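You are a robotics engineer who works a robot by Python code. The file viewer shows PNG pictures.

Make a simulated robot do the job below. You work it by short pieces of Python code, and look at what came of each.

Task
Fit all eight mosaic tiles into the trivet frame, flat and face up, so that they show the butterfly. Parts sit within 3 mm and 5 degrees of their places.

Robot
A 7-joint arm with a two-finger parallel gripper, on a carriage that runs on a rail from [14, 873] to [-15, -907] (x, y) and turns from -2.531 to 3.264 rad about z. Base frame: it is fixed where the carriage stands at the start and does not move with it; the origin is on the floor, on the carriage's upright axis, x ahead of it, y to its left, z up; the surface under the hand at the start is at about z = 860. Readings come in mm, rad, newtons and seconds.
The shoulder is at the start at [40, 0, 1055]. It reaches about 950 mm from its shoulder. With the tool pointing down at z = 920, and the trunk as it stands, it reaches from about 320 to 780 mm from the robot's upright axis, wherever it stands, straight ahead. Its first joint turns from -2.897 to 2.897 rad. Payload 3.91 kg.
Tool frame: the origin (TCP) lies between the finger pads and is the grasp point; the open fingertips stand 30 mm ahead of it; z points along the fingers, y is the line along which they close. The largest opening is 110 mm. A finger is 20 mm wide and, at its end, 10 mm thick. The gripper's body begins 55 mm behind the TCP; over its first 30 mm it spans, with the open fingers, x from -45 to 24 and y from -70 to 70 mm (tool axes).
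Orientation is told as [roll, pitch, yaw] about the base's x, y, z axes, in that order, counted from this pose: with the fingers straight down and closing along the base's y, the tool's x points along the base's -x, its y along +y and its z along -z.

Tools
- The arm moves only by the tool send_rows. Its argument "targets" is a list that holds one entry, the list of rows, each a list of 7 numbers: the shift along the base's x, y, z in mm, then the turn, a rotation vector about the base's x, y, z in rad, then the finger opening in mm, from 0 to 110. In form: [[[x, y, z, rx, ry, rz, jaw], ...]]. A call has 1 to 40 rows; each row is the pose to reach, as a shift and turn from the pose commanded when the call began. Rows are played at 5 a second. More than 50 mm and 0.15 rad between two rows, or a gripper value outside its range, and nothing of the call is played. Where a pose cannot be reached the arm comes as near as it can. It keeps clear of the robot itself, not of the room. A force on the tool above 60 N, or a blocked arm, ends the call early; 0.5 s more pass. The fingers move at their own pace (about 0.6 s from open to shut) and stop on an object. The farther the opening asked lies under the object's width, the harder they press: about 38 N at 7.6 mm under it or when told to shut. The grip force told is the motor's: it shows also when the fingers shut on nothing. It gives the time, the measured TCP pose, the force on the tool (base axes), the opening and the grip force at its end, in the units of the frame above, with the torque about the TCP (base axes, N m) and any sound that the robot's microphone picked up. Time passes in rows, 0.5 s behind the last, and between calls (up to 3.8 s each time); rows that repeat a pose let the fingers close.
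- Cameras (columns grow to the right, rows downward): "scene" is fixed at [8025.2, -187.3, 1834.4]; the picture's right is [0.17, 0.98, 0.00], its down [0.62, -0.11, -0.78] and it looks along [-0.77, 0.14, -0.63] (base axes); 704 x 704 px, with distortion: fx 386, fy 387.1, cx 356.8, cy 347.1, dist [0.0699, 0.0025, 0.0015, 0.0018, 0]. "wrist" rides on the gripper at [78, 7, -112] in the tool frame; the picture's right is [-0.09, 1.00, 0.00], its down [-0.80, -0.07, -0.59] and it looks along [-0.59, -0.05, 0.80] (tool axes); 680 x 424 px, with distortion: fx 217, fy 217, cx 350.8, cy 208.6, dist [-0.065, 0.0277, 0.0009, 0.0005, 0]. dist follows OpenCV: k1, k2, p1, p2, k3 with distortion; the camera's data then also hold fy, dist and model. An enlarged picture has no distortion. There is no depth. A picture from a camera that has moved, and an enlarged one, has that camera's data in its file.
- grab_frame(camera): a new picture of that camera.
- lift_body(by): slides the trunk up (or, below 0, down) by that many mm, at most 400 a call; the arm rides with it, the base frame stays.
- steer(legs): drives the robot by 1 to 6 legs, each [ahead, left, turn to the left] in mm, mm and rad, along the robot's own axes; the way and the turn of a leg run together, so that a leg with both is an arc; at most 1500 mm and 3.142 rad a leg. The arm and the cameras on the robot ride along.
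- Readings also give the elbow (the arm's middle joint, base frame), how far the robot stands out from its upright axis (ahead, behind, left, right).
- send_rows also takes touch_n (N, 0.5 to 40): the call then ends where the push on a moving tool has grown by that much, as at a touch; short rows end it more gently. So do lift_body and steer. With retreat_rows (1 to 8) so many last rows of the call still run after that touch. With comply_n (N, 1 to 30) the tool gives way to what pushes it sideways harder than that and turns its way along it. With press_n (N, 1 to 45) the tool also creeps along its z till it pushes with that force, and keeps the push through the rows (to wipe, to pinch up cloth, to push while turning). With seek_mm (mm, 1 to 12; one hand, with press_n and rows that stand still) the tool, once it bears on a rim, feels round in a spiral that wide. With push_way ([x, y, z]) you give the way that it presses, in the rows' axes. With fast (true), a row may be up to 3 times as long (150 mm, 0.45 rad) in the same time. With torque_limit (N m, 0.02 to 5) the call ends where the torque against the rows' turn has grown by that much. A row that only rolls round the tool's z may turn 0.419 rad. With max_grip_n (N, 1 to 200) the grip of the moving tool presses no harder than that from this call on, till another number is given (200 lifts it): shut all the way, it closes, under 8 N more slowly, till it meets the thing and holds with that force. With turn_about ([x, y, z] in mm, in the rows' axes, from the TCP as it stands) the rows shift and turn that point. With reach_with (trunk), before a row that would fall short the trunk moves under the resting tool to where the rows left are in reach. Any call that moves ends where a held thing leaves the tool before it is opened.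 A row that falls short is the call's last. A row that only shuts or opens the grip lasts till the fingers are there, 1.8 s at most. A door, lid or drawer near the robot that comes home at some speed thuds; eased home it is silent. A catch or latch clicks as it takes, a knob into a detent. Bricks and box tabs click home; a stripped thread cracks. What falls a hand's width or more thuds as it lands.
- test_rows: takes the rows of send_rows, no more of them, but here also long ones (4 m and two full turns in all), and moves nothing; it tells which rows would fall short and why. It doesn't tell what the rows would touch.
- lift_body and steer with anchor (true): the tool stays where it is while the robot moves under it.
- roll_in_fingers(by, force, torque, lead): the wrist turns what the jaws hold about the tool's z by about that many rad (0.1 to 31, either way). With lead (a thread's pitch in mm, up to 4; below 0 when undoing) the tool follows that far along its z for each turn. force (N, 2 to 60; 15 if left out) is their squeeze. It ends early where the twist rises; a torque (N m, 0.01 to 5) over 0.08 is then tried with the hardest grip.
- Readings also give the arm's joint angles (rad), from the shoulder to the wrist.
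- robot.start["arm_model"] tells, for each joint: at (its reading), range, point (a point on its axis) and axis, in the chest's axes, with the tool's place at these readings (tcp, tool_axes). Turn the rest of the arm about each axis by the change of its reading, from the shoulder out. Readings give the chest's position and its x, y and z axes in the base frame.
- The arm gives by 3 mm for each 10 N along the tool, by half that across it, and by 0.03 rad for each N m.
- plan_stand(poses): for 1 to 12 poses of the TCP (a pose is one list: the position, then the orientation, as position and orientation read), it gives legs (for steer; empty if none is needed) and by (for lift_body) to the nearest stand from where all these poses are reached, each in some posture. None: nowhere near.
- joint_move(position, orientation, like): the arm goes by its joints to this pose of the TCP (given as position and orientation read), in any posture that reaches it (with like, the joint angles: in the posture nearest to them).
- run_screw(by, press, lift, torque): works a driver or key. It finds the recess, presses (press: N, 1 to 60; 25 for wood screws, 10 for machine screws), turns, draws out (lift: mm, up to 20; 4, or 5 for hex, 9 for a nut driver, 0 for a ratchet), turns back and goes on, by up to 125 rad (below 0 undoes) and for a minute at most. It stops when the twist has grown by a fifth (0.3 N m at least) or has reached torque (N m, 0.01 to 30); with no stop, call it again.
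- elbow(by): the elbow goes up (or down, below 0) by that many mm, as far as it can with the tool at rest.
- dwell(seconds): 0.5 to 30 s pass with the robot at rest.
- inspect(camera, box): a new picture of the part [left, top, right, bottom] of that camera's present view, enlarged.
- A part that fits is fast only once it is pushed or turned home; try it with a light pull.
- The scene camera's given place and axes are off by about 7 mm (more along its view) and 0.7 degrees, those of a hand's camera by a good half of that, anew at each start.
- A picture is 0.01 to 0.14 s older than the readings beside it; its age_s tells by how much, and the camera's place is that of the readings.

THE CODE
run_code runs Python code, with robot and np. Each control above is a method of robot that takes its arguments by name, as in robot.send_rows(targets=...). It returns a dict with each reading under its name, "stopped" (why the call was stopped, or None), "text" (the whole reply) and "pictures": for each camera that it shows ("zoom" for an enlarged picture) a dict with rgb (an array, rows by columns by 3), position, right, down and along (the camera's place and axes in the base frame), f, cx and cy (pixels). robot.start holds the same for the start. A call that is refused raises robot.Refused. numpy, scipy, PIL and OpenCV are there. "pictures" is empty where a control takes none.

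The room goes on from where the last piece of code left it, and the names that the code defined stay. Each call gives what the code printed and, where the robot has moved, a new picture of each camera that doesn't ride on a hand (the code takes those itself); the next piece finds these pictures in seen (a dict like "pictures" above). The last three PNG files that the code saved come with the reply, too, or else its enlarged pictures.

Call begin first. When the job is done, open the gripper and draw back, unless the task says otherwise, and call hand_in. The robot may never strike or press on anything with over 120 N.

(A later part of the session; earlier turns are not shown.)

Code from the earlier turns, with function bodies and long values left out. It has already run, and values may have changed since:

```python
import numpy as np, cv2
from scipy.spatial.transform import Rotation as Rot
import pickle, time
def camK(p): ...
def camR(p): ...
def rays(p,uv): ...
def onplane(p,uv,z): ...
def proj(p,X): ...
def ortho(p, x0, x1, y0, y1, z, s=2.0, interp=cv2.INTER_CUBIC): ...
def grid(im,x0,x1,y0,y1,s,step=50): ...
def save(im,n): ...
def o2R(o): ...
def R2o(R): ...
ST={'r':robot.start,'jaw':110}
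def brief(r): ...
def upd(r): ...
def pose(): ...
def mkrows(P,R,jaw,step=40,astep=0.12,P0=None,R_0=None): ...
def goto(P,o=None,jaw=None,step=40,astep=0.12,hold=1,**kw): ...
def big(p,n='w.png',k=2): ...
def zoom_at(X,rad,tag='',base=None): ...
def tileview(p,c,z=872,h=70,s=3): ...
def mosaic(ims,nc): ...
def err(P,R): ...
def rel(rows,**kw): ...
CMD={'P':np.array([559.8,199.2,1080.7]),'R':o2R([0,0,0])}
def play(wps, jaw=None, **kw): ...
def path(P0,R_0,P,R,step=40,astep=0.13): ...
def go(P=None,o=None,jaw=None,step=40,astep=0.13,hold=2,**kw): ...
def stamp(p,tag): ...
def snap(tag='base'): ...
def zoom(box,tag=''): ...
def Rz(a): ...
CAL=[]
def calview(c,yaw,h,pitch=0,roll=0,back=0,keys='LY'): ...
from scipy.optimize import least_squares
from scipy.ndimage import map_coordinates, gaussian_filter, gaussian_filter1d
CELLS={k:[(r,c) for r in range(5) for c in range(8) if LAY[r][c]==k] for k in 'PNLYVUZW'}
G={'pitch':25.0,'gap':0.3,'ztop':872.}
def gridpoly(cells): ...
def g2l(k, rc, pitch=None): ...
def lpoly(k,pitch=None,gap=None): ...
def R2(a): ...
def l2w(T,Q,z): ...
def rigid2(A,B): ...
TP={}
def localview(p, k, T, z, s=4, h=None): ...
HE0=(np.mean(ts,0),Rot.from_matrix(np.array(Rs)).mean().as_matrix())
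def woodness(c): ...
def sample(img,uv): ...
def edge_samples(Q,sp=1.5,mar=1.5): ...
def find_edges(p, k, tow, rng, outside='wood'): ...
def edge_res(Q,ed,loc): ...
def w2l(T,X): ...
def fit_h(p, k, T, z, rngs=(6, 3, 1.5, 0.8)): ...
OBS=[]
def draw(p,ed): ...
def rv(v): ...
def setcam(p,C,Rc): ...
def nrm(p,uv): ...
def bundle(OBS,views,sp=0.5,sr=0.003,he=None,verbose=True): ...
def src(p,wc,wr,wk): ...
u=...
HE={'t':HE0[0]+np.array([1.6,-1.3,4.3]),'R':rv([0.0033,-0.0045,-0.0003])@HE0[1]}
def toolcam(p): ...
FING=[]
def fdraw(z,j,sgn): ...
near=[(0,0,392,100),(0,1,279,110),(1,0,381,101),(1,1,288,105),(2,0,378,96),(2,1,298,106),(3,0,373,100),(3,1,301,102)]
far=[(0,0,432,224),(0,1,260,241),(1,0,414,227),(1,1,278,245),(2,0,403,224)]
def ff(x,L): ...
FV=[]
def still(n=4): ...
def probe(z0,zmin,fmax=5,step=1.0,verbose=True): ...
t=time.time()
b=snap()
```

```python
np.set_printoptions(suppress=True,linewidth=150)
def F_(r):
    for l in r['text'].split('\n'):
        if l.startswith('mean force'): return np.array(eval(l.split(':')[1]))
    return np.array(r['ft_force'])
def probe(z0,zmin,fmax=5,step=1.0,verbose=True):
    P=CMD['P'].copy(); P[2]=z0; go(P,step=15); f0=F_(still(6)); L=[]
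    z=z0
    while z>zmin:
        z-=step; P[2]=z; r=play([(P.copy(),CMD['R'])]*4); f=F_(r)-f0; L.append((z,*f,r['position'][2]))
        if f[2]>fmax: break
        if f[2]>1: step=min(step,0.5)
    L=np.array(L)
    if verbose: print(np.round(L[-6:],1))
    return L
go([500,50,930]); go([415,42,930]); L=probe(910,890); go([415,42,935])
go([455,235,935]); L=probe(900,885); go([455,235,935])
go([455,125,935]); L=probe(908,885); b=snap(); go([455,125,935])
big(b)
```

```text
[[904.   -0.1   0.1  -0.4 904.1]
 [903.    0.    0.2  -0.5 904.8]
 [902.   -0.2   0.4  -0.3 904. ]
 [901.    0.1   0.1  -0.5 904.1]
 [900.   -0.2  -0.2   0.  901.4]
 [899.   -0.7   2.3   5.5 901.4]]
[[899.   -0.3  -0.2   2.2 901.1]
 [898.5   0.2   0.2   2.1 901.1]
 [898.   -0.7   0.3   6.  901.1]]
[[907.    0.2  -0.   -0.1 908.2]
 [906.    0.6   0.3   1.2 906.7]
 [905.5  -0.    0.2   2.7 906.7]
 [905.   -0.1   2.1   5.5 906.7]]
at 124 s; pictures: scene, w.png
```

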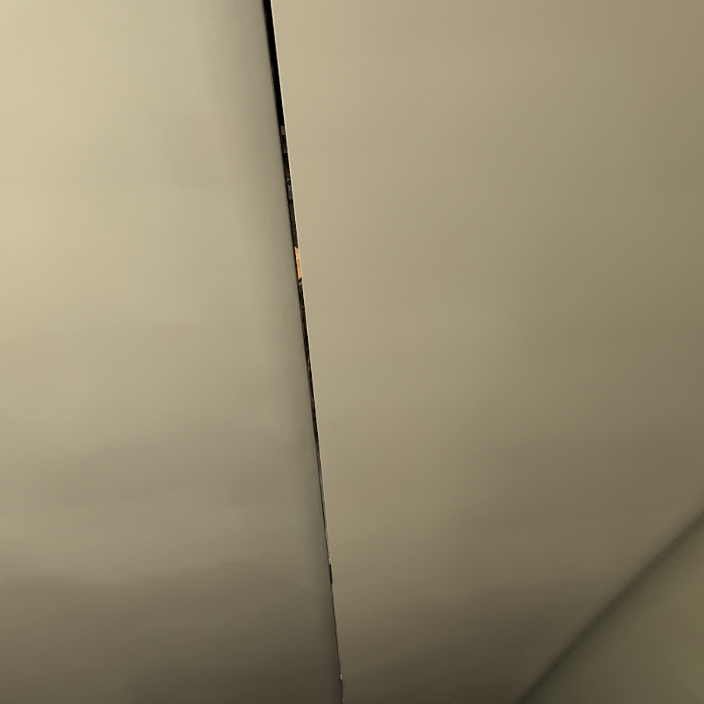

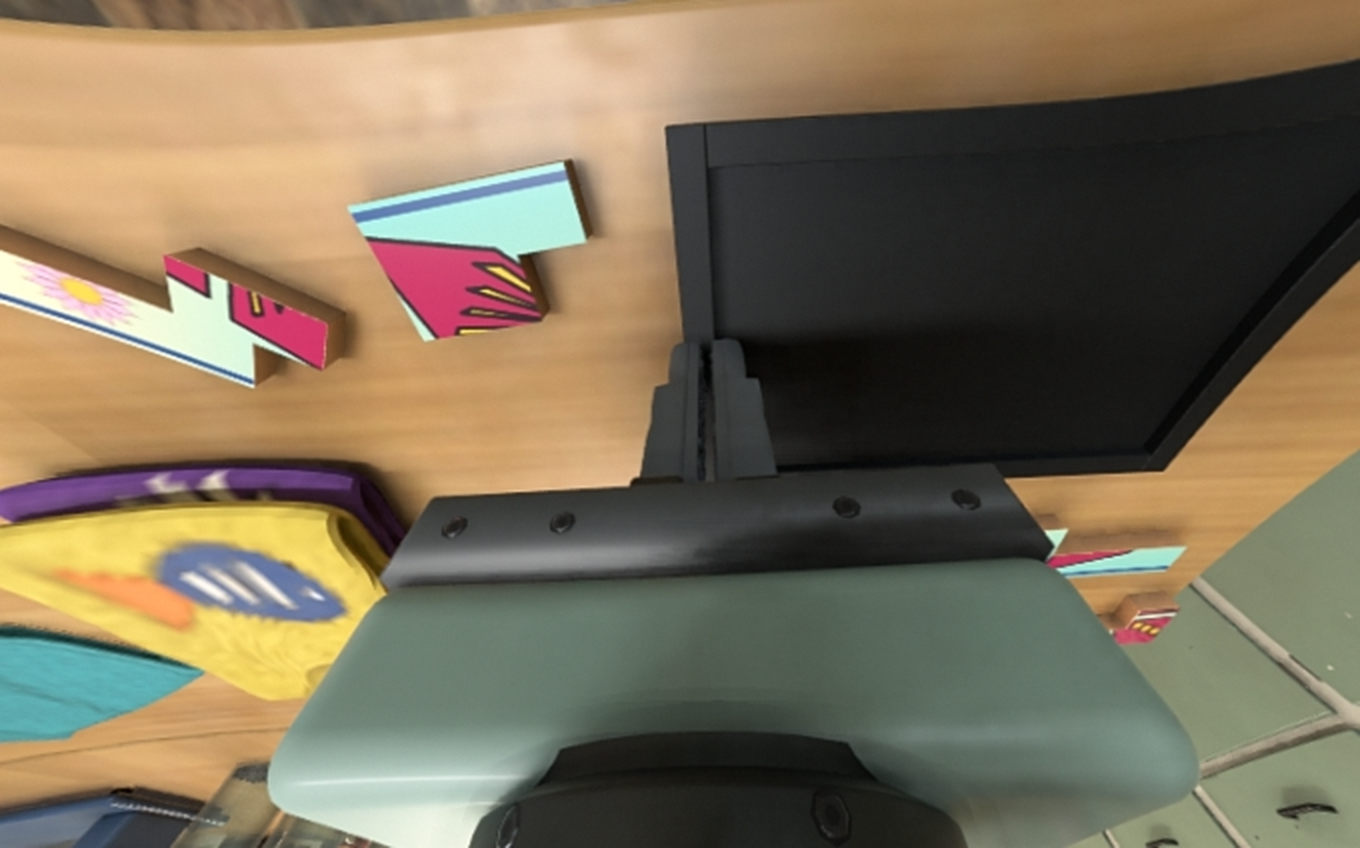

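```python
ZT=859.4; TH=10.9; ZF=869.5; ZR=876.3
def prior_cam(p,w=(1,1,1)):
    s=src(p,*w); return s['cP']+s['cR']@HE['t'], s['cR']@HE['R']
def cover(pts_world,b,cam,mag=4,maxn=14):
    # greedy cover of projected points by zoom boxes
    uv=proj(setcam(b,*cam),pts_world); uv=uv[(uv[:,0]>3)&(uv[:,0]<677)&(uv[:,1]>1)&(uv[:,1]<250)]
    w,h=680/mag,423/mag; boxes=[]; mw,mh=w/2-14,h/2-12
    while len(uv)>3 and len(boxes)<maxn:
        cx,cy=np.meshgrid(np.arange(w/2,680-w/2+1,8),np.arange(h/2,260,6)); cx=cx.ravel(); cy=cy.ravel()
        m=(np.abs(uv[None,:,0]-cx[:,None])<mw)&((np.abs(uv[None,:,1]-cy[:,None])<mh)|((cy[:,None]<h/2+1)&(uv[None,:,1]<h/2)))
        cnt=m.sum(1); best=np.where(cnt==cnt.max())[0]
        if cnt.max()<4: break
        c=uv[m[best[0]]]; c=(c.min(0)+c.max(0))/2; i=best[np.argmin(np.hypot(cx[best]-c[0],cy[best]-c[1]))]
        boxes.append([cx[i]-w/2,cy[i]-h/2,cx[i]+w/2,cy[i]+h/2]); uv=uv[~m[i]]
    return boxes
FR={'T':np.array([457.,230.,-0.025]),'ax':73.5,'ay':110.5,'bx':61.5,'by':98.5}
def rect(ax,ay): return np.array([[ax,ay],[-ax,ay],[-ax,-ay],[ax,-ay]])
def objpts(k):
    if k=='F': return l2w(FR['T'],np.r_[edge_samples(rect(FR['ax'],FR['ay']),5)[:,1:3],edge_samples(rect(FR['bx'],FR['by']),5)[:,1:3]],ZR)
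    return l2w(TP[k],edge_samples(lpoly(k),4)[:,1:3],TZ[k])
TZ={k:ZT+TH for k in CELLS}
def take(keys,mag=4,extra=None,maxn=14):
    b=snap(); cam=prior_cam(b)
    pts=np.vstack([objpts(k) for k in keys]+([extra] if extra is not None else []))
    v={'b':b,'pics':[zoom(bx,'v') for bx in cover(pts,b,cam,mag,maxn)],'cam':cam,'jaw':ST['r']['gripper_width']}
    return v
t=time.time(); VS=[]
go([455,125,980],jaw=110)
for P,o,keys in [([480,180,1000],[0,0,0],'FPY'),([530,240,1040],[0,0.2,0],'FPYL'),([560,260,990],[0,0.35,0],'FYL'),([490,190,1020],[0,0,1.57],'FYL'),([500,160,960],[0,0,1.57],'FY'),([470,215,1020],[0,0,-1.57],'FPY'),([440,110,950],[0,0,-1.57],'FPN'),([440,60,960],[0,0,0],'FPN'),([470,120,1000],[0.3,0,0],'FPY'),([500,240,1000],[-0.3,-0.1,0],'FPYL')]:
    go(P,o); v=take(keys,3.5); v['keys']=keys; VS.append(v); print(len(v['pics']),end=' ')
print(time.time()-t)
save(mosaic([cv2.resize(v['b']['rgb'],(408,254)) for v in VS],4),'m.png')
save(mosaic([cv2.resize(p['rgb'],(408,254)) for p in VS[0]['pics']],4),'m2.png')
```

```text
6 6 7 5 4 6 6 7 4 6 88.67569422721863
at 145 s; pictures: scene, m.png, m2.png
```

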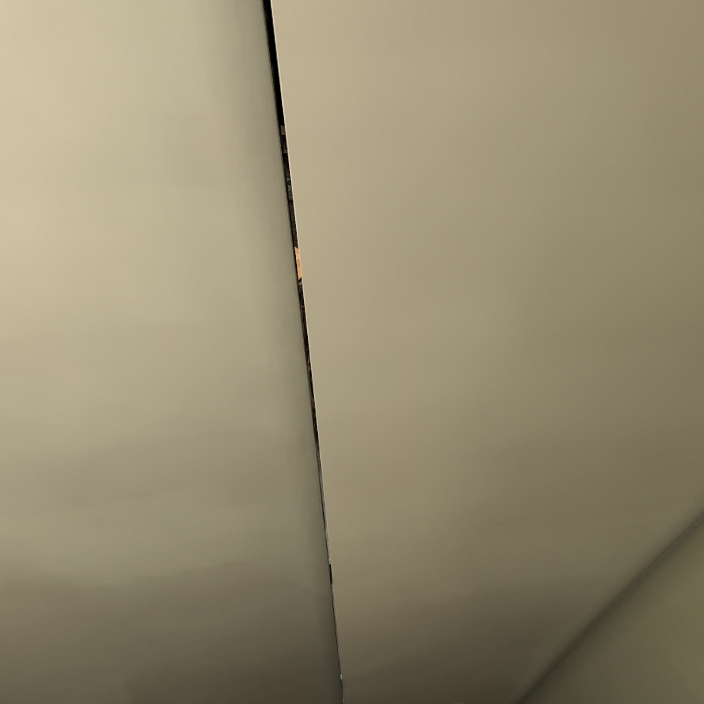

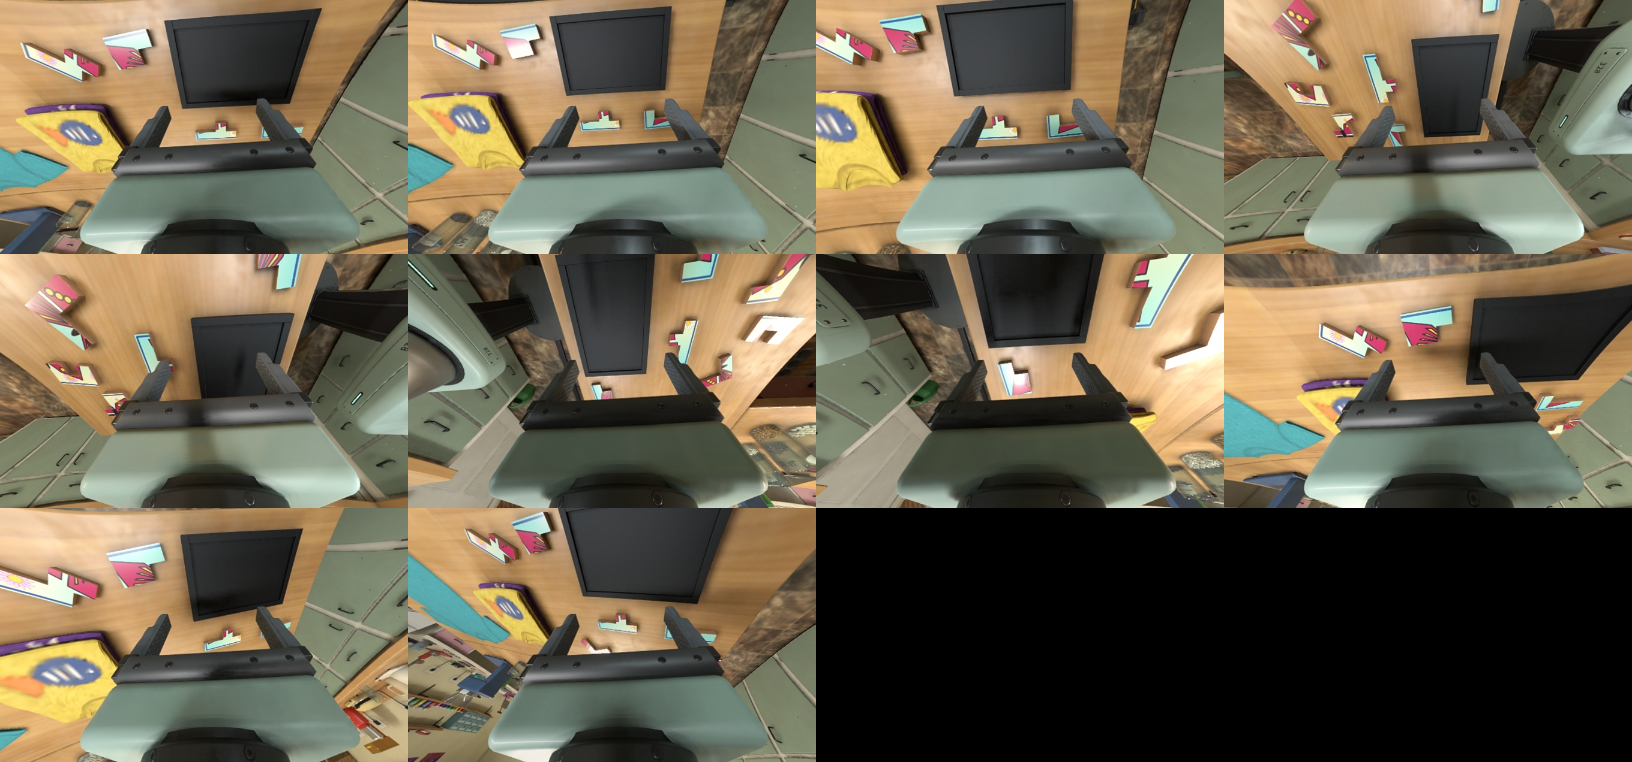

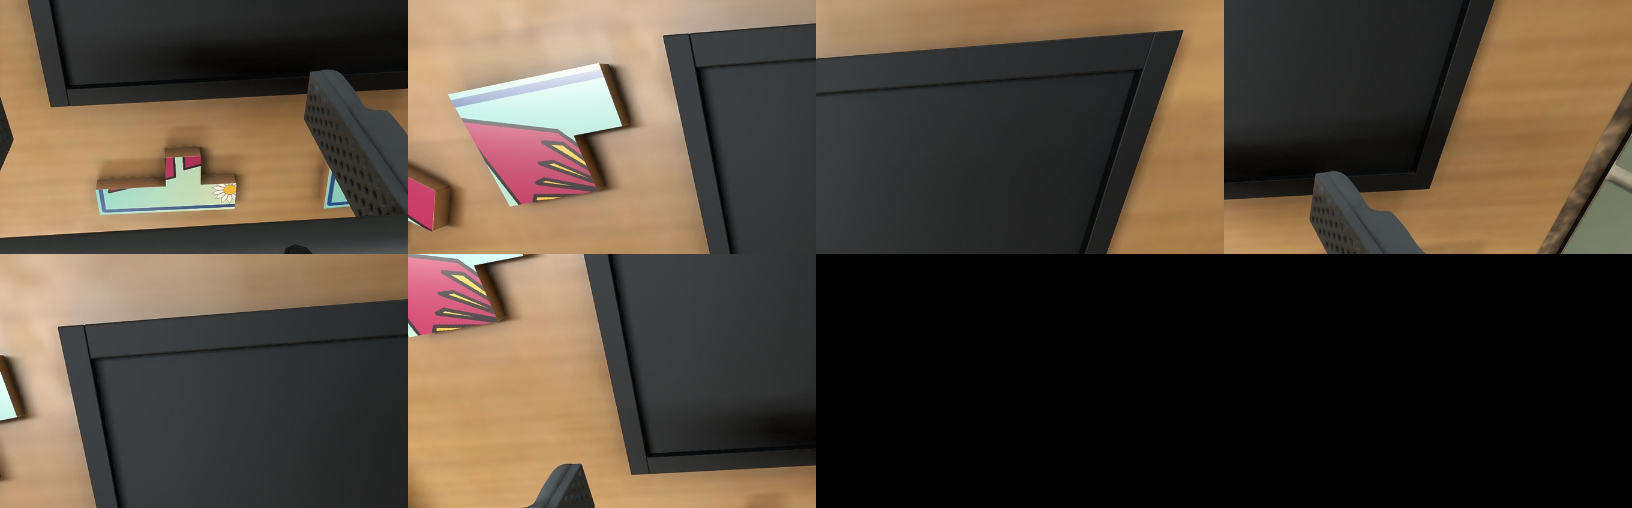

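```python
# object pose: (origin of top face 3d, R). boxes: (origin,R,lo,hi)
def P3(T,z): return np.array([T[0],T[1],z],float),Rz(T[2])
def opose(k): return P3(FR['T'],ZR) if k=='F' else P3(TP[k],TZ[k])
def opoly(k): return rect(FR['ax'],FR['ay']) if k=='F' else lpoly(k)
def tile_boxes(k,po,inf=0.3):
    h=G['pitch']/2-G['gap']+inf; B=[]
    for rc in CELLS[k]:
        c=g2l(k,np.array(rc)+.5); B.append((po[0],po[1],np.array([c[0]-h-.3,c[1]-h-.3,-TH]),np.array([c[0]+h+.3,c[1]+h+.3,0.])))
    return B
TIP={'x':-2.3,'y':0.3,'z':37.0}   # fingertip centre in the calibrated tool frame
def tool_of(cam):
    Rt=cam[1]@HE['R'].T; return cam[0]-Rt@HE['t'],Rt
def grip_boxes(cam,jaw):
    Pt,Rt=tool_of(cam); o=Pt+Rt@np.array([TIP['x'],TIP['y'],TIP['z']]); B=[]
    for s in (-1,1):
        for (a,b,z0,z1,w) in [(-1,12,-24,1,11.5),(-1,16,-50,-20,12),(-1,20,-90,-45,13)]:
            y=sorted([s*(jaw/2+a),s*(jaw/2+b)]); B.append((o,Rt,np.array([-w,y[0],z0]),np.array([w,y[1],z1])))
    B.append((o,Rt,np.array([-45,-75,-130.]),np.array([27,75,-83.])))
    return B
def occluded(C,X,B):
    occ=np.zeros(len(X),bool)
    for o,R,lo,hi in B:
        a=(C-o)@R; d=(X-o)@R-a; d=np.where(np.abs(d)<1e-9,1e-9,d)
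        t0=(lo-a)/d; t1=(hi-a)/d; tn=np.minimum(t0,t1).max(1); tf=np.maximum(t0,t1).min(1)
        occ|=(tn<tf)&(tn<0.996)&(tf>0)
    return occ
def darkness(c): 
    return np.clip((95-c.max(-1))/25,0,1)
def edges2(p,cam,k,po,rng,B,sp=1.5):
    q=setcam(p,*cam); Q=opoly(k); E=edge_samples(Q,sp if k!='F' else 2.5,1.5 if k!='F' else 3)
    tow=lambda L:po[0]+np.c_[L,np.zeros(len(L))]@po[1].T
    H,W=p['rgb'].shape[:2]; u0=proj(q,tow(E[:,1:3])); keep=(u0[:,0]>4)&(u0[:,0]<W-5)&(u0[:,1]>4)&(u0[:,1]<H-5)
    if k=='F':
        cl=((cam[0]-po[0])@po[1])[:2]; keep&=((cl-E[:,1:3])*E[:,3:5]).sum(1)<-6
    E=E[keep]
    if len(E)==0: return np.zeros((0,4))
    m=min(rng,1.0)+0.4
    E=E[~(occluded(cam[0],tow(E[:,1:3]+m*E[:,3:5]),B)|occluded(cam[0],tow(E[:,1:3]-m*E[:,3:5]),B))] if k=='F' else E[~(occluded(cam[0],tow(E[:,1:3]+0.3*E[:,3:5]),B)|occluded(cam[0],tow(E[:,1:3]-m*E[:,3:5]),B))]
    if len(E)==0: return np.zeros((0,4))
    if 'f32' not in p: p['f32']=p['rgb'].astype(np.float32)
    st=0.04 if rng<1.1 else 0.08; s=np.arange(-rng-1.2,rng+1.2+1e-6,st)
    L=E[:,None,1:3]+s[None,:,None]*E[:,None,3:5]
    uv=proj(q,tow(L.reshape(-1,2))).reshape(len(E),len(s),2)
    inside=((uv[...,0]>1)&(uv[...,0]<W-2)&(uv[...,1]>1)&(uv[...,1]<H-2)).all(1)
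    C=sample(p['f32'],uv); ppm=np.linalg.norm(uv[:,-1]-uv[:,0],axis=1)/(s[-1]-s[0])
    Wd=woodness(C); Dk=darkness(C); res=[]; us=[]
    for i in np.where(inside)[0]:
        sg=0.6/ppm[i]/st; n=int(min(1.15/st,max(2,1.9/ppm[i]/st)))
        g=np.linalg.norm(gaussian_filter1d(C[i],sg,axis=0,order=1),axis=1)
        w=Wd[i]; d=Dk[i]; j=np.arange(n,len(s)-n); j=j[np.abs(s[j])<=rng]
        if k=='F': cl=(C[i,j+n].max(-1)>95)*(C[i,j+n,0]>C[i,j+n,2]+15)*(C[i,j-n].max(-1)<0.75*C[i,j+n].max(-1))*(1-w[j-n]*(1-d[j-n]))
        else: cl=np.maximum(w[j+n]*(1-w[j-n]),0.7*d[j+n]*(1-d[j-n])*(1-w[j-n]))
        sc=g[j]*cl*((g[j]>=g[j-1])&(g[j]>=g[j+1])); mm=np.argmax(sc)
        if sc[mm]/st/ppm[i]<6: continue
        jj=j[mm]; den=g[jj-1]-2*g[jj]+g[jj+1]; dj=0.5*(g[jj-1]-g[jj+1])/den if den<0 else 0
        us.append(uv[i,jj]+dj*(uv[i,jj+1]-uv[i,jj-1])/2); res.append((E[i,0],ppm[i]))
    if not res: return np.zeros((0,4))
    res=np.array(res); return np.c_[res[:,0],nrm(p,np.array(us))[:,:2],res[:,1]]   # edge idx, normalised xy, px/mm
def eres(ed,cam,po,Q,fs=1.0):
    d=np.c_[ed[:,1:3]*fs,np.ones(len(ed))]@cam[1].T@po[1]; c=(cam[0]-po[0])@po[1]
    X=c[:2]+d[:,:2]*(-c[2]/d[:,2])[:,None]
    return edge_res(Q,ed,X)
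def vedges(v,cam,k,po,rng,B): 
    L=[edges2(p,cam,k,po,rng,B) for p in v['pics']]; return np.vstack(L)
def dcam(cam,x,pivot=None):
    pv=tool_of(cam)[0] if pivot is None else pivot
    R=rv(x[3:6]); return pv+x[:3]+R@(cam[0]-pv),R@cam[1]
def solo(v,cam,k,po,B,rngs=(5,2.5,1.2,0.6),st=(3,3,2),sr=(0.01,0.01,0.03)):
    # fit one object's pose with a fixed camera (loose 6 dof)
    x=np.zeros(7); mk=lambda x:(po[0]+x[:3],rv(x[3:6])@po[1]); Q=lambda x:(opoly(k) if k=='F' else lpoly(k,gap=G['gap']+x[6]))
    for rng in rngs:
        ed=vedges(v,cam,k,mk(x),rng,B)
        if len(ed)<25: return None
        sg=max(0.08,rng/6)
        f=lambda x:np.r_[eres(ed,cam,mk(x),Q(x))/sg,3*x[:3]/st,3*x[3:6]/sr,x[6]/0.02]
        x=least_squares(f,x,loss='cauchy',x_scale=[1,1,1,.01,.01,.01,.1]).x
    r=eres(ed,cam,mk(x),Q(x)); ok=np.abs(r)<0.3
    return mk(x),ed[ok],r[ok],x,len(ed)
def show(v,cam,eds,n='e.png',nc=3,sc=0.8):
    ims=[]
    for p in v['pics']:
        im=p['rgb'].copy()
        for ed in eds:
            for e in ed:
                cv2.circle(im,(int(round(e[1]*p['f']+p['cx'])),int(round(e[2]*p['f']+p['cy']))),1,(0,255,0),-1)
        ims.append(cv2.resize(im,None,fx=sc,fy=sc,interpolation=cv2.INTER_AREA))
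    save(mosaic(ims,min(nc,len(ims))),n)
for k in u[6]: TP[k]=u[6][k].copy()
t=time.time()
for vi,v in enumerate(VS):
    v['ed']={}; B=grip_boxes(v['cam'],v['jaw'])
    for k in v['keys']:
        o=solo(v,v['cam'],k,opose(k),B,st=(3,3,2) if k!='F' else (3,3,5))
        if o is None: print(vi,k,None); continue
        v['ed'][k]=o[1]; print(vi,k,o[4],len(o[1]),o[2].std().round(3),np.round(o[3],3))
print(time.time()-t)
show(VS[0],VS[0]['cam'],VS[0]['ed'].values())
```

```text
0 F 479 479 0.042 [-0.25  -1.34  -4.395  0.001 -0.001 -0.003  0.   ]
0 P 170 159 0.069 [ 1.257  1.918 -0.719 -0.002 -0.     0.005  0.001]
0 Y 108 94 0.08 [-1.81  -2.076  0.014 -0.001 -0.018 -0.001 -0.006]
1 F 435 435 0.042 [-1.571 -0.731 -3.836 -0.001 -0.004 -0.003  0.   ]
1 P 135 135 0.047 [ 0.858  3.225  0.877 -0.002 -0.003  0.007 -0.012]
1 Y 237 229 0.081 [-2.167 -0.803  1.047 -0.003  0.001 -0.001 -0.033]
1 L 224 223 0.056 [-4.812 -2.065  6.776  0.004  0.018  0.003  0.228]
2 F 252 242 0.081 [ 0.618  2.23  -6.136 -0.053  0.004 -0.005  0.   ]
2 Y 210 207 0.052 [-1.936 -0.02  -0.726 -0.003  0.001  0.001 -0.024]
2 L 152 152 0.047 [-2.454 -0.249  0.553  0.    -0.002  0.001  0.028]
3 F 359 359 0.029 [-2.366  0.05  -4.452 -0.001  0.    -0.004  0.   ]
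3 Y 342 337 0.088 [-2.816 -1.778 -0.248 -0.001  0.001 -0.002 -0.03 ]
3 L 186 186 0.06 [-4.814 -5.233  4.614  0.016  0.011  0.006  0.231]
4 F 123 123 0.027 [-1.393  0.013 -4.845 -0.001  0.    -0.003  0.   ]
4 Y 165 163 0.069 [-1.437 -1.914 -1.447  0.001  0.012 -0.    -0.146]
5 F 514 514 0.062 [-2.39  -1.935 -3.943  0.     0.001 -0.002  0.   ]
5 P 111 111 0.065 [ 0.136  2.427  0.154  0.002  0.     0.01  -0.064]
5 Y 231 230 0.057 [-2.548 -1.58  -0.427  0.001  0.003  0.001 -0.075]
6 F 265 265 0.02 [-2.086 -4.665 -4.995 -0.002  0.    -0.002  0.   ]
6 P 154 148 0.054 [ 0.08  -1.164 -1.061 -0.     0.003  0.006 -0.011]
6 N None
7 F 85 85 0.043 [-4.678  0.006 -0.331  0.    -0.    -0.002  0.   ]
7 P 284 272 0.065 [ 0.266 -1.071 -1.308 -0.007  0.005  0.004  0.002]
7 N 323 315 0.071 [ 0.581  0.467 -1.229 -0.004 -0.005 -0.005 -0.027]
8 F 281 281 0.031 [-0.542 -0.398 -4.317 -0.001 -0.001 -0.004  0.   ]
8 P 86 81 0.063 [ 0.67   1.763 -0.176 -0.001  0.     0.004 -0.   ]
8 Y 116 93 0.083 [-2.307 -2.513  0.013 -0.001 -0.001 -0.004 -0.045]
9 F 257 257 0.041 [ 0.045 -1.626 -4.599 -0.002 -0.002 -0.004  0.   ]
9 P 120 109 0.079 [ 1.593  1.953 -1.459 -0.004 -0.002  0.005 -0.007]
9 Y 352 325 0.084 [-1.725 -1.497 -0.024  0.001 -0.007  0.     0.003]
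9 L 64 64 0.044 [-1.446 -1.773 -0.207 -0.002 -0.001  0.001 -0.002]
4.089945077896118
at 145 s; pictures: e.png
```

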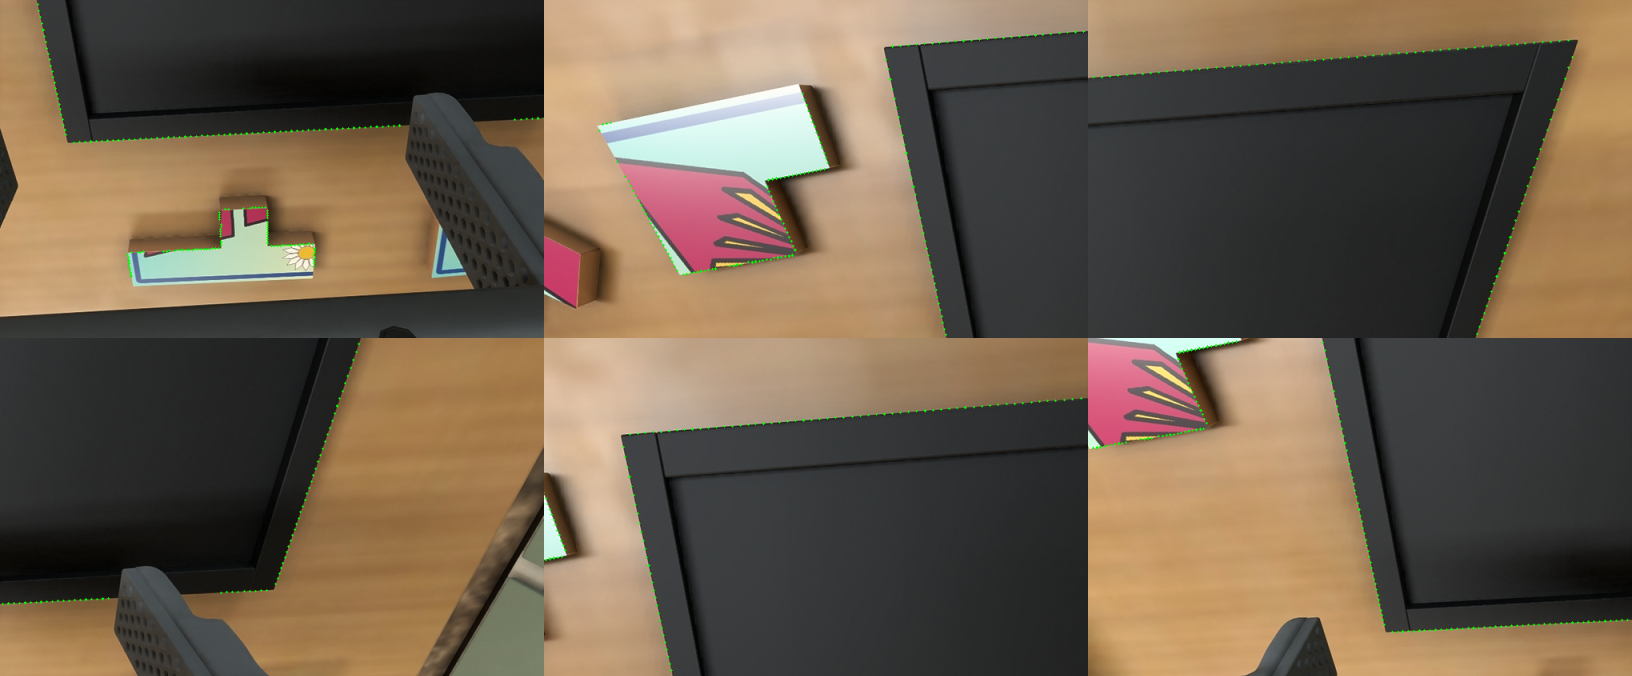

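```python
ALL=[]
for vi,vs in enumerate(CAL):
    ed={}
    for o in OBS:
        if o[0]==vi: ed[o[1]]=np.c_[o[3][:,0],nrm(o[2],o[3][:,1:])[:,:2],np.full(len(o[3]),4.)]
    ALL.append({'b':vs[0],'ed':ed})
for vi,v in enumerate(VS):
    ALL.append({'b':v['b'],'ed':{k:e for k,e in v['ed'].items() if (vi,k) not in [(1,'L'),(3,'L'),(2,'F')]}})
def bundle2(ALL,fs_sig=0.02,w=(1,1,1),zsig=10,sp=0.5,sr=0.002):
    keys=sorted(set(k for v in ALL for k in v['ed'])); nv=len(ALL); S=[src(v['b'],*w) for v in ALL]
    names=['dtx','dty','dtz','drx','dry','drz','fs','pitch','gap','z','zr','ax','ay','tiltx','tilty']
    g0=np.array([0,0,0,0,0,0,1,G['pitch'],G['gap'],ZT+TH,ZR,FR['ax'],FR['ay'],0,0])
    ng=len(g0)
    def f(x):
        g=x[:ng]; tp={k:x[ng+3*i:ng+3+3*i] for i,k in enumerate(keys)}; dv=x[ng+3*len(keys):].reshape(nv,6); out=[]
        Q={k:(rect(g[11],g[12]) if k=='F' else lpoly(k,g[7],g[8])) for k in keys}
        po={k:P3(tp[k],g[10] if k=='F' else g[9]) for k in keys}
        Rh=rv(g[3:6])@HE0[1]
        for v,s,d in zip(ALL,S,dv):
            Rt=rv(d[3:])@s['cR']; cam=(s['cP']+d[:3]+Rt@(HE0[0]+g[:3]),Rt@Rh)
            for k,e in v['ed'].items(): out.append(eres(e[::2],cam,po[k],Q[k],g[6])/0.12)
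        out+=[(dv[:,:3]/sp).ravel(),(dv[:,3:]/sr).ravel(),g[:3]/4,g[3:6]/0.007,[(g[6]-1)/fs_sig,(g[9]-ZT-TH)/zsig],g[13:15]]
        return np.concatenate(out)
    x0=np.r_[g0,np.concatenate([FR['T'] if k=='F' else TP[k] for k in keys]),np.zeros(6*nv)]
    s=least_squares(f,x0,x_scale='jac',max_nfev=15)
    sd=np.sqrt(np.diag(np.linalg.inv(s.jac.T@s.jac))); x=s.x
    n=len(s.fun)-6*nv-10
    print('rms',(s.fun[:n]*.12).std().round(4),'cost',round(s.cost,1),' '.join('%s=%.4f(%.4f)'%a for a in zip(names[:13],x,sd)))
    dv=x[ng+3*len(keys):].reshape(nv,6); print(np.round(np.sqrt((dv**2).mean(0))*[1,1,1,1000,1000,1000],2))
    return x[:ng],{k:x[ng+3*i:ng+3+3*i] for i,k in enumerate(keys)},dv
t=time.time()
b1=bundle2(ALL); b2=bundle2(ALL,fs_sig=1e-5); print(b2[1],time.time()-t)
```

```text
rms 0.069 cost 841.0 dtx=4.0320(0.2131) dty=-1.6483(0.1939) dtz=-1.7210(0.7696) drx=0.0028(0.0005) dry=-0.0042(0.0005) drz=-0.0022(0.0013) fs=0.9982(0.0004) pitch=24.9252(0.0314) gap=0.3520(0.0038) z=870.7356(0.6705) zr=875.5095(0.6720) ax=74.1520(0.0942) ay=111.5248(0.1423)
[0.32 0.35 0.35 1.4  1.57 0.96]
rms 0.0694 cost 851.4 dtx=3.7077(0.2008) dty=-1.6515(0.1937) dtz=-1.4497(0.7672) drx=0.0029(0.0005) dry=-0.0040(0.0005) drz=-0.0022(0.0013) fs=1.0000(0.0000) pitch=24.9321(0.0313) gap=0.3528(0.0038) z=870.7370(0.6706) zr=875.5011(0.6721) ax=74.1458(0.0942) ay=111.5504(0.1422)
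[0.31 0.35 0.35 1.43 1.67 0.95]
{'F': array([454.68557279, 229.02410861,  -0.02617986]), 'L': array([609.63951601, 336.0009933 ,   0.0379554 ]), 'N': array([421.72154461, -71.98634344,   0.93902429]), 'P': array([408.93847524,  46.60532923,  -3.07146165]), 'V': array([714.80942406,  94.8901714 ,   0.40870719]), 'Y': array([604.96586919, 183.21179381,  -1.59514816]), 'Z': array([739.1971666 , 288.2213823 ,   1.56785459])} 4.83512020111084
at 145 s; pictures: none, as the robot has not moved
```

```python
ctip=HE['R'].T@(np.array([-2.33,0.32,37.0])-HE['t'])
def bundle3(ALL,w=(1,1,1),sp=0.5,sr=0.002,pitch_sig=1e-3):
    keys=sorted(set(k for v in ALL for k in v['ed'])); nv=len(ALL); S=[src(v['b'],*w) for v in ALL]
    names=['dtx','dty','dtz','drx','dry','drz','fs','pitch','gap','z','zr','ax','ay']
    g0=np.array([0,0,0,0,0,0,1,25,G['gap'],ZT+TH,ZR,FR['ax'],FR['ay']]); ng=len(g0)
    def f(x):
        g=x[:ng]; tp={k:x[ng+3*i:ng+3+3*i] for i,k in enumerate(keys)}; dv=x[ng+3*len(keys):].reshape(nv,6); out=[]
        Q={k:(rect(g[11],g[12]) if k=='F' else lpoly(k,g[7],g[8])) for k in keys}
        po={k:P3(tp[k],g[10] if k=='F' else g[9]) for k in keys}
        Rh=rv(g[3:6])@HE0[1]
        for v,s,d in zip(ALL,S,dv):
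            Rt=rv(d[3:])@s['cR']; cam=(s['cP']+d[:3]+Rt@(HE0[0]+g[:3]),Rt@Rh)
            for k,e in v['ed'].items(): out.append(eres(e[::2],cam,po[k],Q[k],g[6])/0.12)
        out+=[(dv[:,:3]/sp).ravel(),(dv[:,3:]/sr).ravel(),g[:3]/4,g[3:6]/0.007,[(g[6]-1)/1e-5,(g[7]-25)/pitch_sig],(HE0[0]+g[:3]+Rh@ctip-[0,0,30])/[.3,.2,.5]]
        return np.concatenate(out)
    x0=np.r_[g0,np.concatenate([FR['T'] if k=='F' else TP[k] for k in keys]),np.zeros(6*nv)]
    s=least_squares(f,x0,x_scale='jac',max_nfev=15)
    sd=np.sqrt(np.diag(np.linalg.inv(s.jac.T@s.jac))); x=s.x
    print('cost',round(s.cost,1),' '.join('%s=%.4f(%.4f)'%a for a in zip(names,x,sd)),'tip',s.fun[-3:]*[.3,.2,.5])
    dv=x[ng+3*len(keys):].reshape(nv,6); print(np.round(np.sqrt((dv**2).mean(0))*[1,1,1,1000,1000,1000],2))
    g=x[:ng]; cams=[]
    for s_,d in zip(S,dv):
        Rt=rv(d[3:])@s_['cR']; cams.append((s_['cP']+d[:3]+Rt@(HE0[0]+g[:3]),Rt@rv(g[3:6])@HE0[1]))
    return g,{k:x[ng+3*i:ng+3+3*i] for i,k in enumerate(keys)},cams
_=bundle3(ALL,pitch_sig=1)
g,tp,cams=bundle3(ALL)
HE={'t':HE0[0]+g[:3],'R':rv(g[3:6])@HE0[1]}
tipv=HE['t']+HE['R']@ctip; TIP.update(x=tipv[0],y=tipv[1],z=tipv[2]); print(TIP)
G.update(pitch=25.,gap=0.35); FR.update(ax=g[11],ay=g[12],T=tp.pop('F')); TP.update(tp)
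ZTOP=g[9]; ZR=g[10]; TZ={k:ZTOP for k in CELLS}
for v,c in zip(VS,cams[10:]): v['cam']=c
for v,c in zip(ALL,cams):
    Pt,Rt=tool_of(c); b=v['b']; print(np.round(b['cP']),np.round(Pt-b['cP'],2),np.round(Rot.from_matrix(Rt@b['cR'].T).as_rotvec()*1000,1))
# profiles across the rim
import matplotlib; matplotlib.use('Agg'); import matplotlib.pyplot as plt
fig,axs=plt.subplots(4,1,figsize=(13,11))
def rimprof(v,ax_list,lab):
    po=opose('F'); Q=opoly('F'); E=edge_samples(Q,1.0,16); s=np.arange(-18,3,0.05); B=grip_boxes(v['cam'],v['jaw'])
    for ei in range(4):
        acc=[]
        for p in v['pics']:
            e=E[E[:,0]==ei]; L=e[:,None,1:3]+s[None,:,None]*e[:,None,3:5]; X=po[0]+np.c_[L.reshape(-1,2),np.zeros(L.size//2)]@po[1].T
            uv=proj(setcam(p,*v['cam']),X).reshape(len(e),len(s),2); X=X.reshape(len(e),len(s),3)
            ok=((uv[...,0]>1)&(uv[...,0]<678)&(uv[...,1]>1)&(uv[...,1]<421)).all(1)&~occluded(v['cam'][0],X[:,0],B)&~occluded(v['cam'][0],X[:,-1],B)
            if ok.sum()>15: acc.append((ok.sum(),sample(p['rgb'].astype(np.float32),uv[ok]).mean((0,2)),((v['cam'][0]-X[ok,len(s)//3].mean(0))@po[1])))
        if acc:
            a=max(acc,key=lambda a:a[0]); n=E[E[:,0]==ei][0,3:5]
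            ax_list[ei].plot(s,a[1],label='%s %.0f'%(lab,np.degrees(np.arctan2(a[2][:2]@n,a[2][2]))))
for i,v in enumerate(VS): rimprof(v,axs,i)
for a in axs: a.set_ylim(0,90); a.set_xticks(np.arange(-18,3,1)); a.grid(); a.legend(fontsize=7,ncol=3)
plt.tight_layout(); plt.savefig('prof.png',dpi=100); plt.close()
```

```text
cost 852.7 dtx=3.8059(0.1704) dty=-1.7154(0.1706) dtz=-2.3630(0.4187) drx=0.0029(0.0005) dry=-0.0040(0.0005) drz=-0.0022(0.0012) fs=1.0000(0.0000) pitch=24.9517(0.0277) gap=0.3530(0.0038) z=871.4315(0.4477) zr=876.1989(0.4472) ax=74.2047(0.0833) ay=111.6389(0.1260) tip [-0.05480764  0.12639025  0.38440333]
[0.29 0.36 0.35 1.42 1.72 0.94]
cost 854.2 dtx=3.9356(0.1533) dty=-1.7104(0.1706) dtz=-2.5539(0.4042) drx=0.0029(0.0005) dry=-0.0040(0.0005) drz=-0.0022(0.0012) fs=1.0000(0.0000) pitch=24.9999(0.0010) gap=0.3541(0.0037) z=871.1237(0.4114) zr=875.9010(0.4132) ax=74.3452(0.0213) ay=111.8498(0.0352) tip [0.06450512 0.12638876 0.18745237]
[0.27 0.31 0.36 1.42 1.75 0.94]
{'x': np.float64(0.06450512117162077), 'y': np.float64(0.12638876033583735), 'z': np.float64(30.18745237118246)}
[ 582.  258. 1060.] [-0.03  0.33 -0.95] [-0.  -0.7  1.4]
[610. 258. 980.] [-0.07  0.47 -1.21] [ 0.4 -0.6  1.2]
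[ 593.  244. 1060.] [-0.56 -1.63  0.39] [ 0.9 -5.3  5.9]
[ 612.  230. 1090.] [-1.48 -0.05  0.57] [-2.2 -1.7  2.5]
[ 631.  276. 1024.] [-0.83 -0.56  0.92] [3.4 1.  1.3]
[ 639.  258. 1042.] [-0.43 -0.29  0.83] [ 5.7  2.1 -1.8]
[ 557.  248. 1061.] [-0.68  0.87 -0.33] [-0.2 -2.9 -0.9]
[ 598.  299. 1090.] [ 0.15 -0.03  0.86] [0.5 2.8 0.2]
[ 561.  294. 1038.] [-0.51  0.03  0.53] [ 1.8 -4.3  2.7]
[ 579.  307. 1065.] [-0.11  0.16  0.05] [ 4.3 -2.8  1.4]
[ 480.  180. 1000.] [-1.    1.19 -0.6 ] [0.6 1.5 0.1]
[ 530.  240. 1040.] [0.03 0.35 0.02] [ 1.6  0.1 -1.6]
[560. 260. 990.] [-1.37  0.31 -0.23] [ 0.4  2.4 -1.4]
[ 490.  190. 1020.] [-0.7  -0.87  0.76] [1.5 0.1 4.7]
[500. 160. 960.] [-1.63 -0.22  0.77] [-1.7  1.1  3.1]
[ 470.  215. 1020.] [-0.43  0.24 -0.28] [-1.2 -2.2 -1.3]
[440. 110. 950.] [-2.03  2.44  0.04] [ 1.8 -1.8  0.8]
[440.  60. 960.] [0.04 0.62 1.27] [6.8 2.6 3.8]
[ 470.  120. 1000.] [-0.5   0.39 -0.44] [4.2 3.9 2.8]
[ 500.  240. 1000.] [-0.32 -1.24  0.57] [4.2 2.2 4. ]
Traceback (most recent call last):
  File "code19", line 36, in <module>
    import matplotlib; matplotlib.use('Agg'); import matplotlib.pyplot as plt
    ^^^^^^^^^^^^^^^^^
ModuleNotFoundError: No module named 'matplotlib'
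at 145 s; pictures: none, as the robot has not moved
```

```python
def rimprof(v):
    po=opose('F'); Q=opoly('F'); E=edge_samples(Q,1.0,16); s=np.arange(-18,3,0.05); B=grip_boxes(v['cam'],v['jaw']); out=[]
    for ei in range(4):
        acc=[]
        for p in v['pics']:
            e=E[E[:,0]==ei]; L=e[:,None,1:3]+s[None,:,None]*e[:,None,3:5]; X=po[0]+np.c_[L.reshape(-1,2),np.zeros(L.size//2)]@po[1].T
            uv=proj(setcam(p,*v['cam']),X).reshape(len(e),len(s),2); X=X.reshape(len(e),len(s),3)
            ok=((uv[...,0]>1)&(uv[...,0]<678)&(uv[...,1]>1)&(uv[...,1]<421)).all(1)&~occluded(v['cam'][0],X[:,0],B)&~occluded(v['cam'][0],X[:,-1],B)
            if ok.sum()>15: acc.append((ok.sum(),sample(p['rgb'].astype(np.float32),uv[ok]).mean((0,2)),((v['cam'][0]-X[ok,len(s)//3].mean(0))@po[1])))
        if acc:
            a=max(acc,key=lambda a:a[0]); n=E[E[:,0]==ei][0,3:5]
            out.append((ei,s,a[1],np.degrees(np.arctan2(a[2][:2]@n,a[2][2]))))
    return out
im=np.full((1200,1300,3),255,np.uint8); cols=[(255,0,0),(0,160,0),(0,0,255),(200,150,0),(200,0,200),(0,170,170),(0,0,0),(130,130,130),(255,120,120),(120,120,255)]
for ei in range(4):
    for x in range(-18,3): 
        c=int((x+18)*60); cv2.line(im,(c,ei*300),(c,ei*300+290),(220,220,220),1); cv2.putText(im,str(x),(c+2,ei*300+290),0,0.4,(0,0,0),1)
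for i,v in enumerate(VS):
    for ei,s,pr,an in rimprof(v):
        pts=np.c_[(s+18)*60,ei*300+280-np.clip(pr,0,90)*3].astype(np.int32); cv2.polylines(im,[pts],False,cols[i],1,cv2.LINE_AA); cv2.putText(im,'%d: %.0f'%(i,an),(1200,ei*300+20+20*i),0,0.5,cols[i],1)
save(im,'prof.png')
```

```text
at 145 s; pictures: prof.png
```

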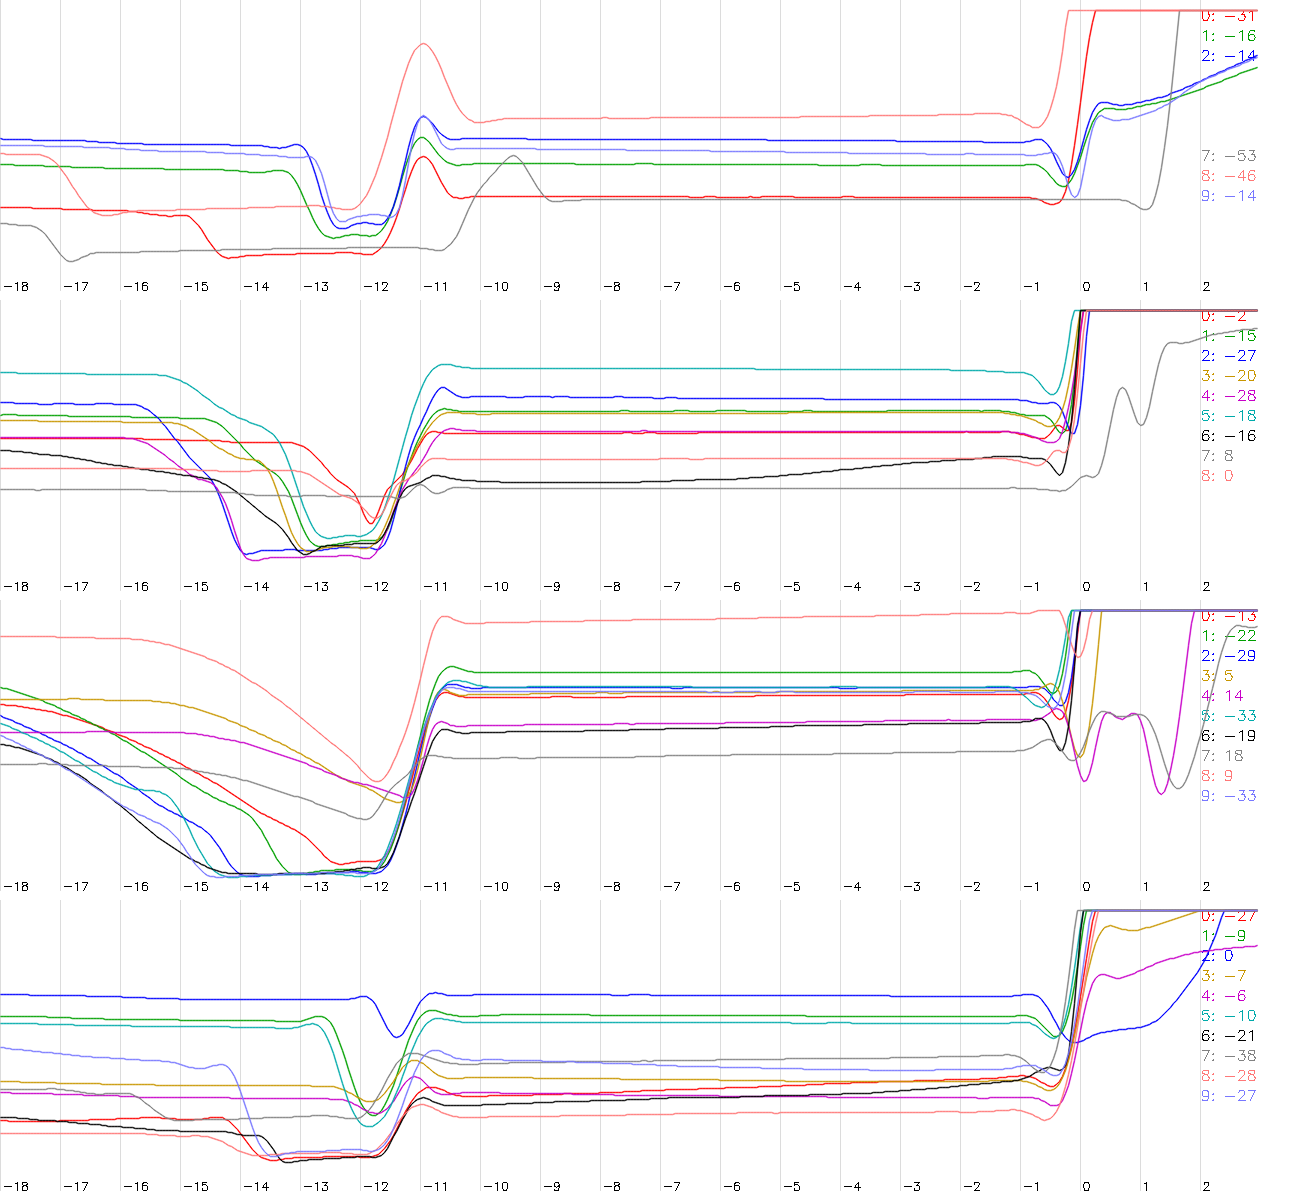

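```python
FR.update(bx=62.95,by=100.45); ZF=ZR-5.5
def localize(v,keys,held=None,rngs=(4,2,1,0.6),cam0=None,verbose=False,sig=(1.0,0.004)):
    pc=prior_cam(v['b']); x=np.zeros(6)
    if cam0 is not None:
        x[3:]=Rot.from_matrix(cam0[1]@pc[1].T).as_rotvec(); x[:3]=tool_of(cam0)[0]-tool_of(pc)[0]
    for rng in rngs:
        cam=dcam(pc,x); B0=grip_boxes(cam,v['jaw'])
        if held is not None:
            hk,hp=held; Pt,Rt=tool_of(cam); B0=B0+tile_boxes(hk,(Pt+Rt@hp[0],Rt@hp[1]),1.0)
        ed={}
        for k in keys:
            B=B0+[b for j in PLACED if j!=k for b in tile_boxes(j,opose(j),-0.3)] if (k=='F') else B0
            e=vedges(v,cam,k,opose(k),rng if (k not in PLACED or len(PLACED)<2) else min(rng,2.0),B)
            if len(e)>5: ed[k]=e
        if not ed: print('no edges'); v['cam']=pc; return None
        sg=max(0.08,rng/6)
        f=lambda x:np.concatenate([eres(e,dcam(pc,x),opose(k),opoly(k))/sg for k,e in ed.items()])
        def rho(z):
            n=len(z)-6; r=np.empty((3,len(z))); t=1+z; r[0]=np.log(t); r[1]=1/t; r[2]=-1/t**2; r[0,n:]=z[n:]; r[1,n:]=1; r[2,n:]=0; return r
        s=least_squares(lambda x:np.r_[f(x),3*x[:3]/sig[0],3*x[3:]/sig[1]],x,loss=rho,x_scale=[1,1,1,.005,.005,.005]); x=s.x
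    cam=dcam(pc,x); v['cam']=cam; v['ed']={}; info={}
    for k,e in ed.items():
        r=eres(e,cam,opose(k),opoly(k)); ok=np.abs(r)<0.25; v['ed'][k]=e[ok]; info[k]=(len(e),int(ok.sum()),round(float(r[ok].std()),3) if ok.any() else None)
    v['sd']=3*np.sqrt(np.diag(np.linalg.inv(s.jac.T@s.jac+1e-9*np.eye(6))))
    if verbose: print(info,'dx',np.round(x*[1,1,1,1e3,1e3,1e3],2),'sd',np.round(v['sd']*[1,1,1,1e3,1e3,1e3],2))
    return cam
PLACED=[]
def tipof(cam):
    Pt,Rt=tool_of(cam); return Pt+Rt@np.array([0,0,30.]),Rt
def take1(boxes):
    b=snap(); return {'b':b,'pics':[zoom(bx,'v') for bx in boxes],'jaw':ST['r']['gripper_width']}
go([470,230,980],[0,0,0],jaw=24); go([470,230,925])
BX=[[185,20,355,225],[350,10,540,215]]
def meas(lab):
    v=take1([[170,10,540,230]]); cam=localize(v,'F'); X,Rt=tipof(cam)
    print(lab,np.round(CMD['P'],2),'err',np.round(X-(CMD['P']+CMD['R']@[0,0,30.]),2),np.round(Rot.from_matrix(Rt@CMD['R'].T).as_rotvec()*1e3,1),np.round(v['sd']*[1,1,1,1e3,1e3,1e3],2)); return v
v=meas('start'); show(v,v['cam'],v['ed'].values(),sc=1.5)
for d in [(0.3,0,0)]*4+[(-0.3,0,0)]*4+[(0,0.3,0)]*4+[(0,-0.3,0)]*4+[(0,0,-1)]*3:
    go(CMD['P']+d,hold=2); meas(d)
```

```text
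start [470. 230. 925.] err [0.48 0.85 0.42] [-2.6  0.  -0.7] [0.07 0.13 0.04 1.01 0.89 0.46]
(0.3, 0, 0) [470.3 230.  925. ] err [0.23 0.88 0.52] [-2.4  0.1 -0.6] [0.07 0.13 0.04 1.03 0.9  0.46]
(0.3, 0, 0) [470.6 230.  925. ] err [-0.08  0.88  0.53] [-2.5  0.2 -0.5] [0.07 0.13 0.04 1.03 0.9  0.46]
(0.3, 0, 0) [470.9 230.  925. ] err [-0.36  0.89  0.53] [-2.5  0.2 -0.6] [0.07 0.13 0.04 1.02 0.89 0.46]
(0.3, 0, 0) [471.2 230.  925. ] err [0.32 0.65 0.5 ] [-2.3  0.5 -0.6] [0.07 0.14 0.04 1.08 0.89 0.45]
(-0.3, 0, 0) [470.9 230.  925. ] err [0.6  0.68 0.53] [-2.4  0.3 -0.6] [0.07 0.13 0.04 1.05 0.9  0.46]
(-0.3, 0, 0) [470.6 230.  925. ] err [-0.02  0.89  0.54] [-2.4  0.1 -0.5] [0.07 0.13 0.04 1.04 0.91 0.46]
(-0.3, 0, 0) [470.3 230.  925. ] err [0.24 0.88 0.55] [-2.6  0.2 -0.5] [0.07 0.13 0.04 1.04 0.9  0.46]
(-0.3, 0, 0) [470. 230. 925.] err [0.53 0.86 0.54] [-2.4  0.1 -0.6] [0.07 0.13 0.04 1.   0.89 0.46]
(0, 0.3, 0) [470.  230.3 925. ] err [0.53 0.57 0.54] [-2.5  0.1 -0.5] [0.07 0.13 0.04 1.02 0.89 0.46]
(0, 0.3, 0) [470.  230.6 925. ] err [0.53 0.27 0.54] [-2.5  0.1 -0.5] [0.07 0.13 0.04 1.03 0.89 0.46]
(0, 0.3, 0) [470.  230.9 925. ] err [ 0.52 -0.03  0.54] [-2.5  0.2 -0.5] [0.07 0.13 0.04 1.01 0.9  0.46]
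(0, 0.3, 0) [470.  231.2 925. ] err [-0.26  0.89  0.59] [-2.5  0.  -0.3] [0.07 0.13 0.04 1.   0.9  0.46]
(0, -0.3, 0) [470.  230.9 925. ] err [-0.26  1.11  0.54] [-2.4  0.2 -0.6] [0.07 0.13 0.04 1.   0.89 0.46]
(0, -0.3, 0) [470.  230.6 925. ] err [-0.5  -0.22  0.52] [-2.2  0.1 -0.9] [0.07 0.13 0.04 1.04 0.9  0.46]
(0, -0.3, 0) [470.  230.3 925. ] err [-0.5   0.2   0.53] [-2.4  0.2 -0.5] [0.07 0.13 0.04 1.04 0.89 0.47]
(0, -0.3, 0) [470. 230. 925.] err [-0.49  0.49  0.52] [-2.3  0.2 -0.6] [0.07 0.13 0.04 1.07 0.89 0.46]
(0, 0, -1) [470. 230. 924.] err [-0.5   0.48  1.52] [-2.3  0.3 -0.5] [0.07 0.13 0.04 1.07 0.89 0.47]
(0, 0, -1) [470. 230. 923.] err [-0.47  0.49  0.48] [-2.4  0.3 -0.5] [0.06 0.13 0.04 1.05 0.89 0.46]
(0, 0, -1) [470. 230. 922.] err [-0.53  0.54  0.47] [-3.1  0.6 -0.4] [0.06 0.18 0.05 1.4  0.97 0.45]
at 160 s; pictures: scene, e.png
```

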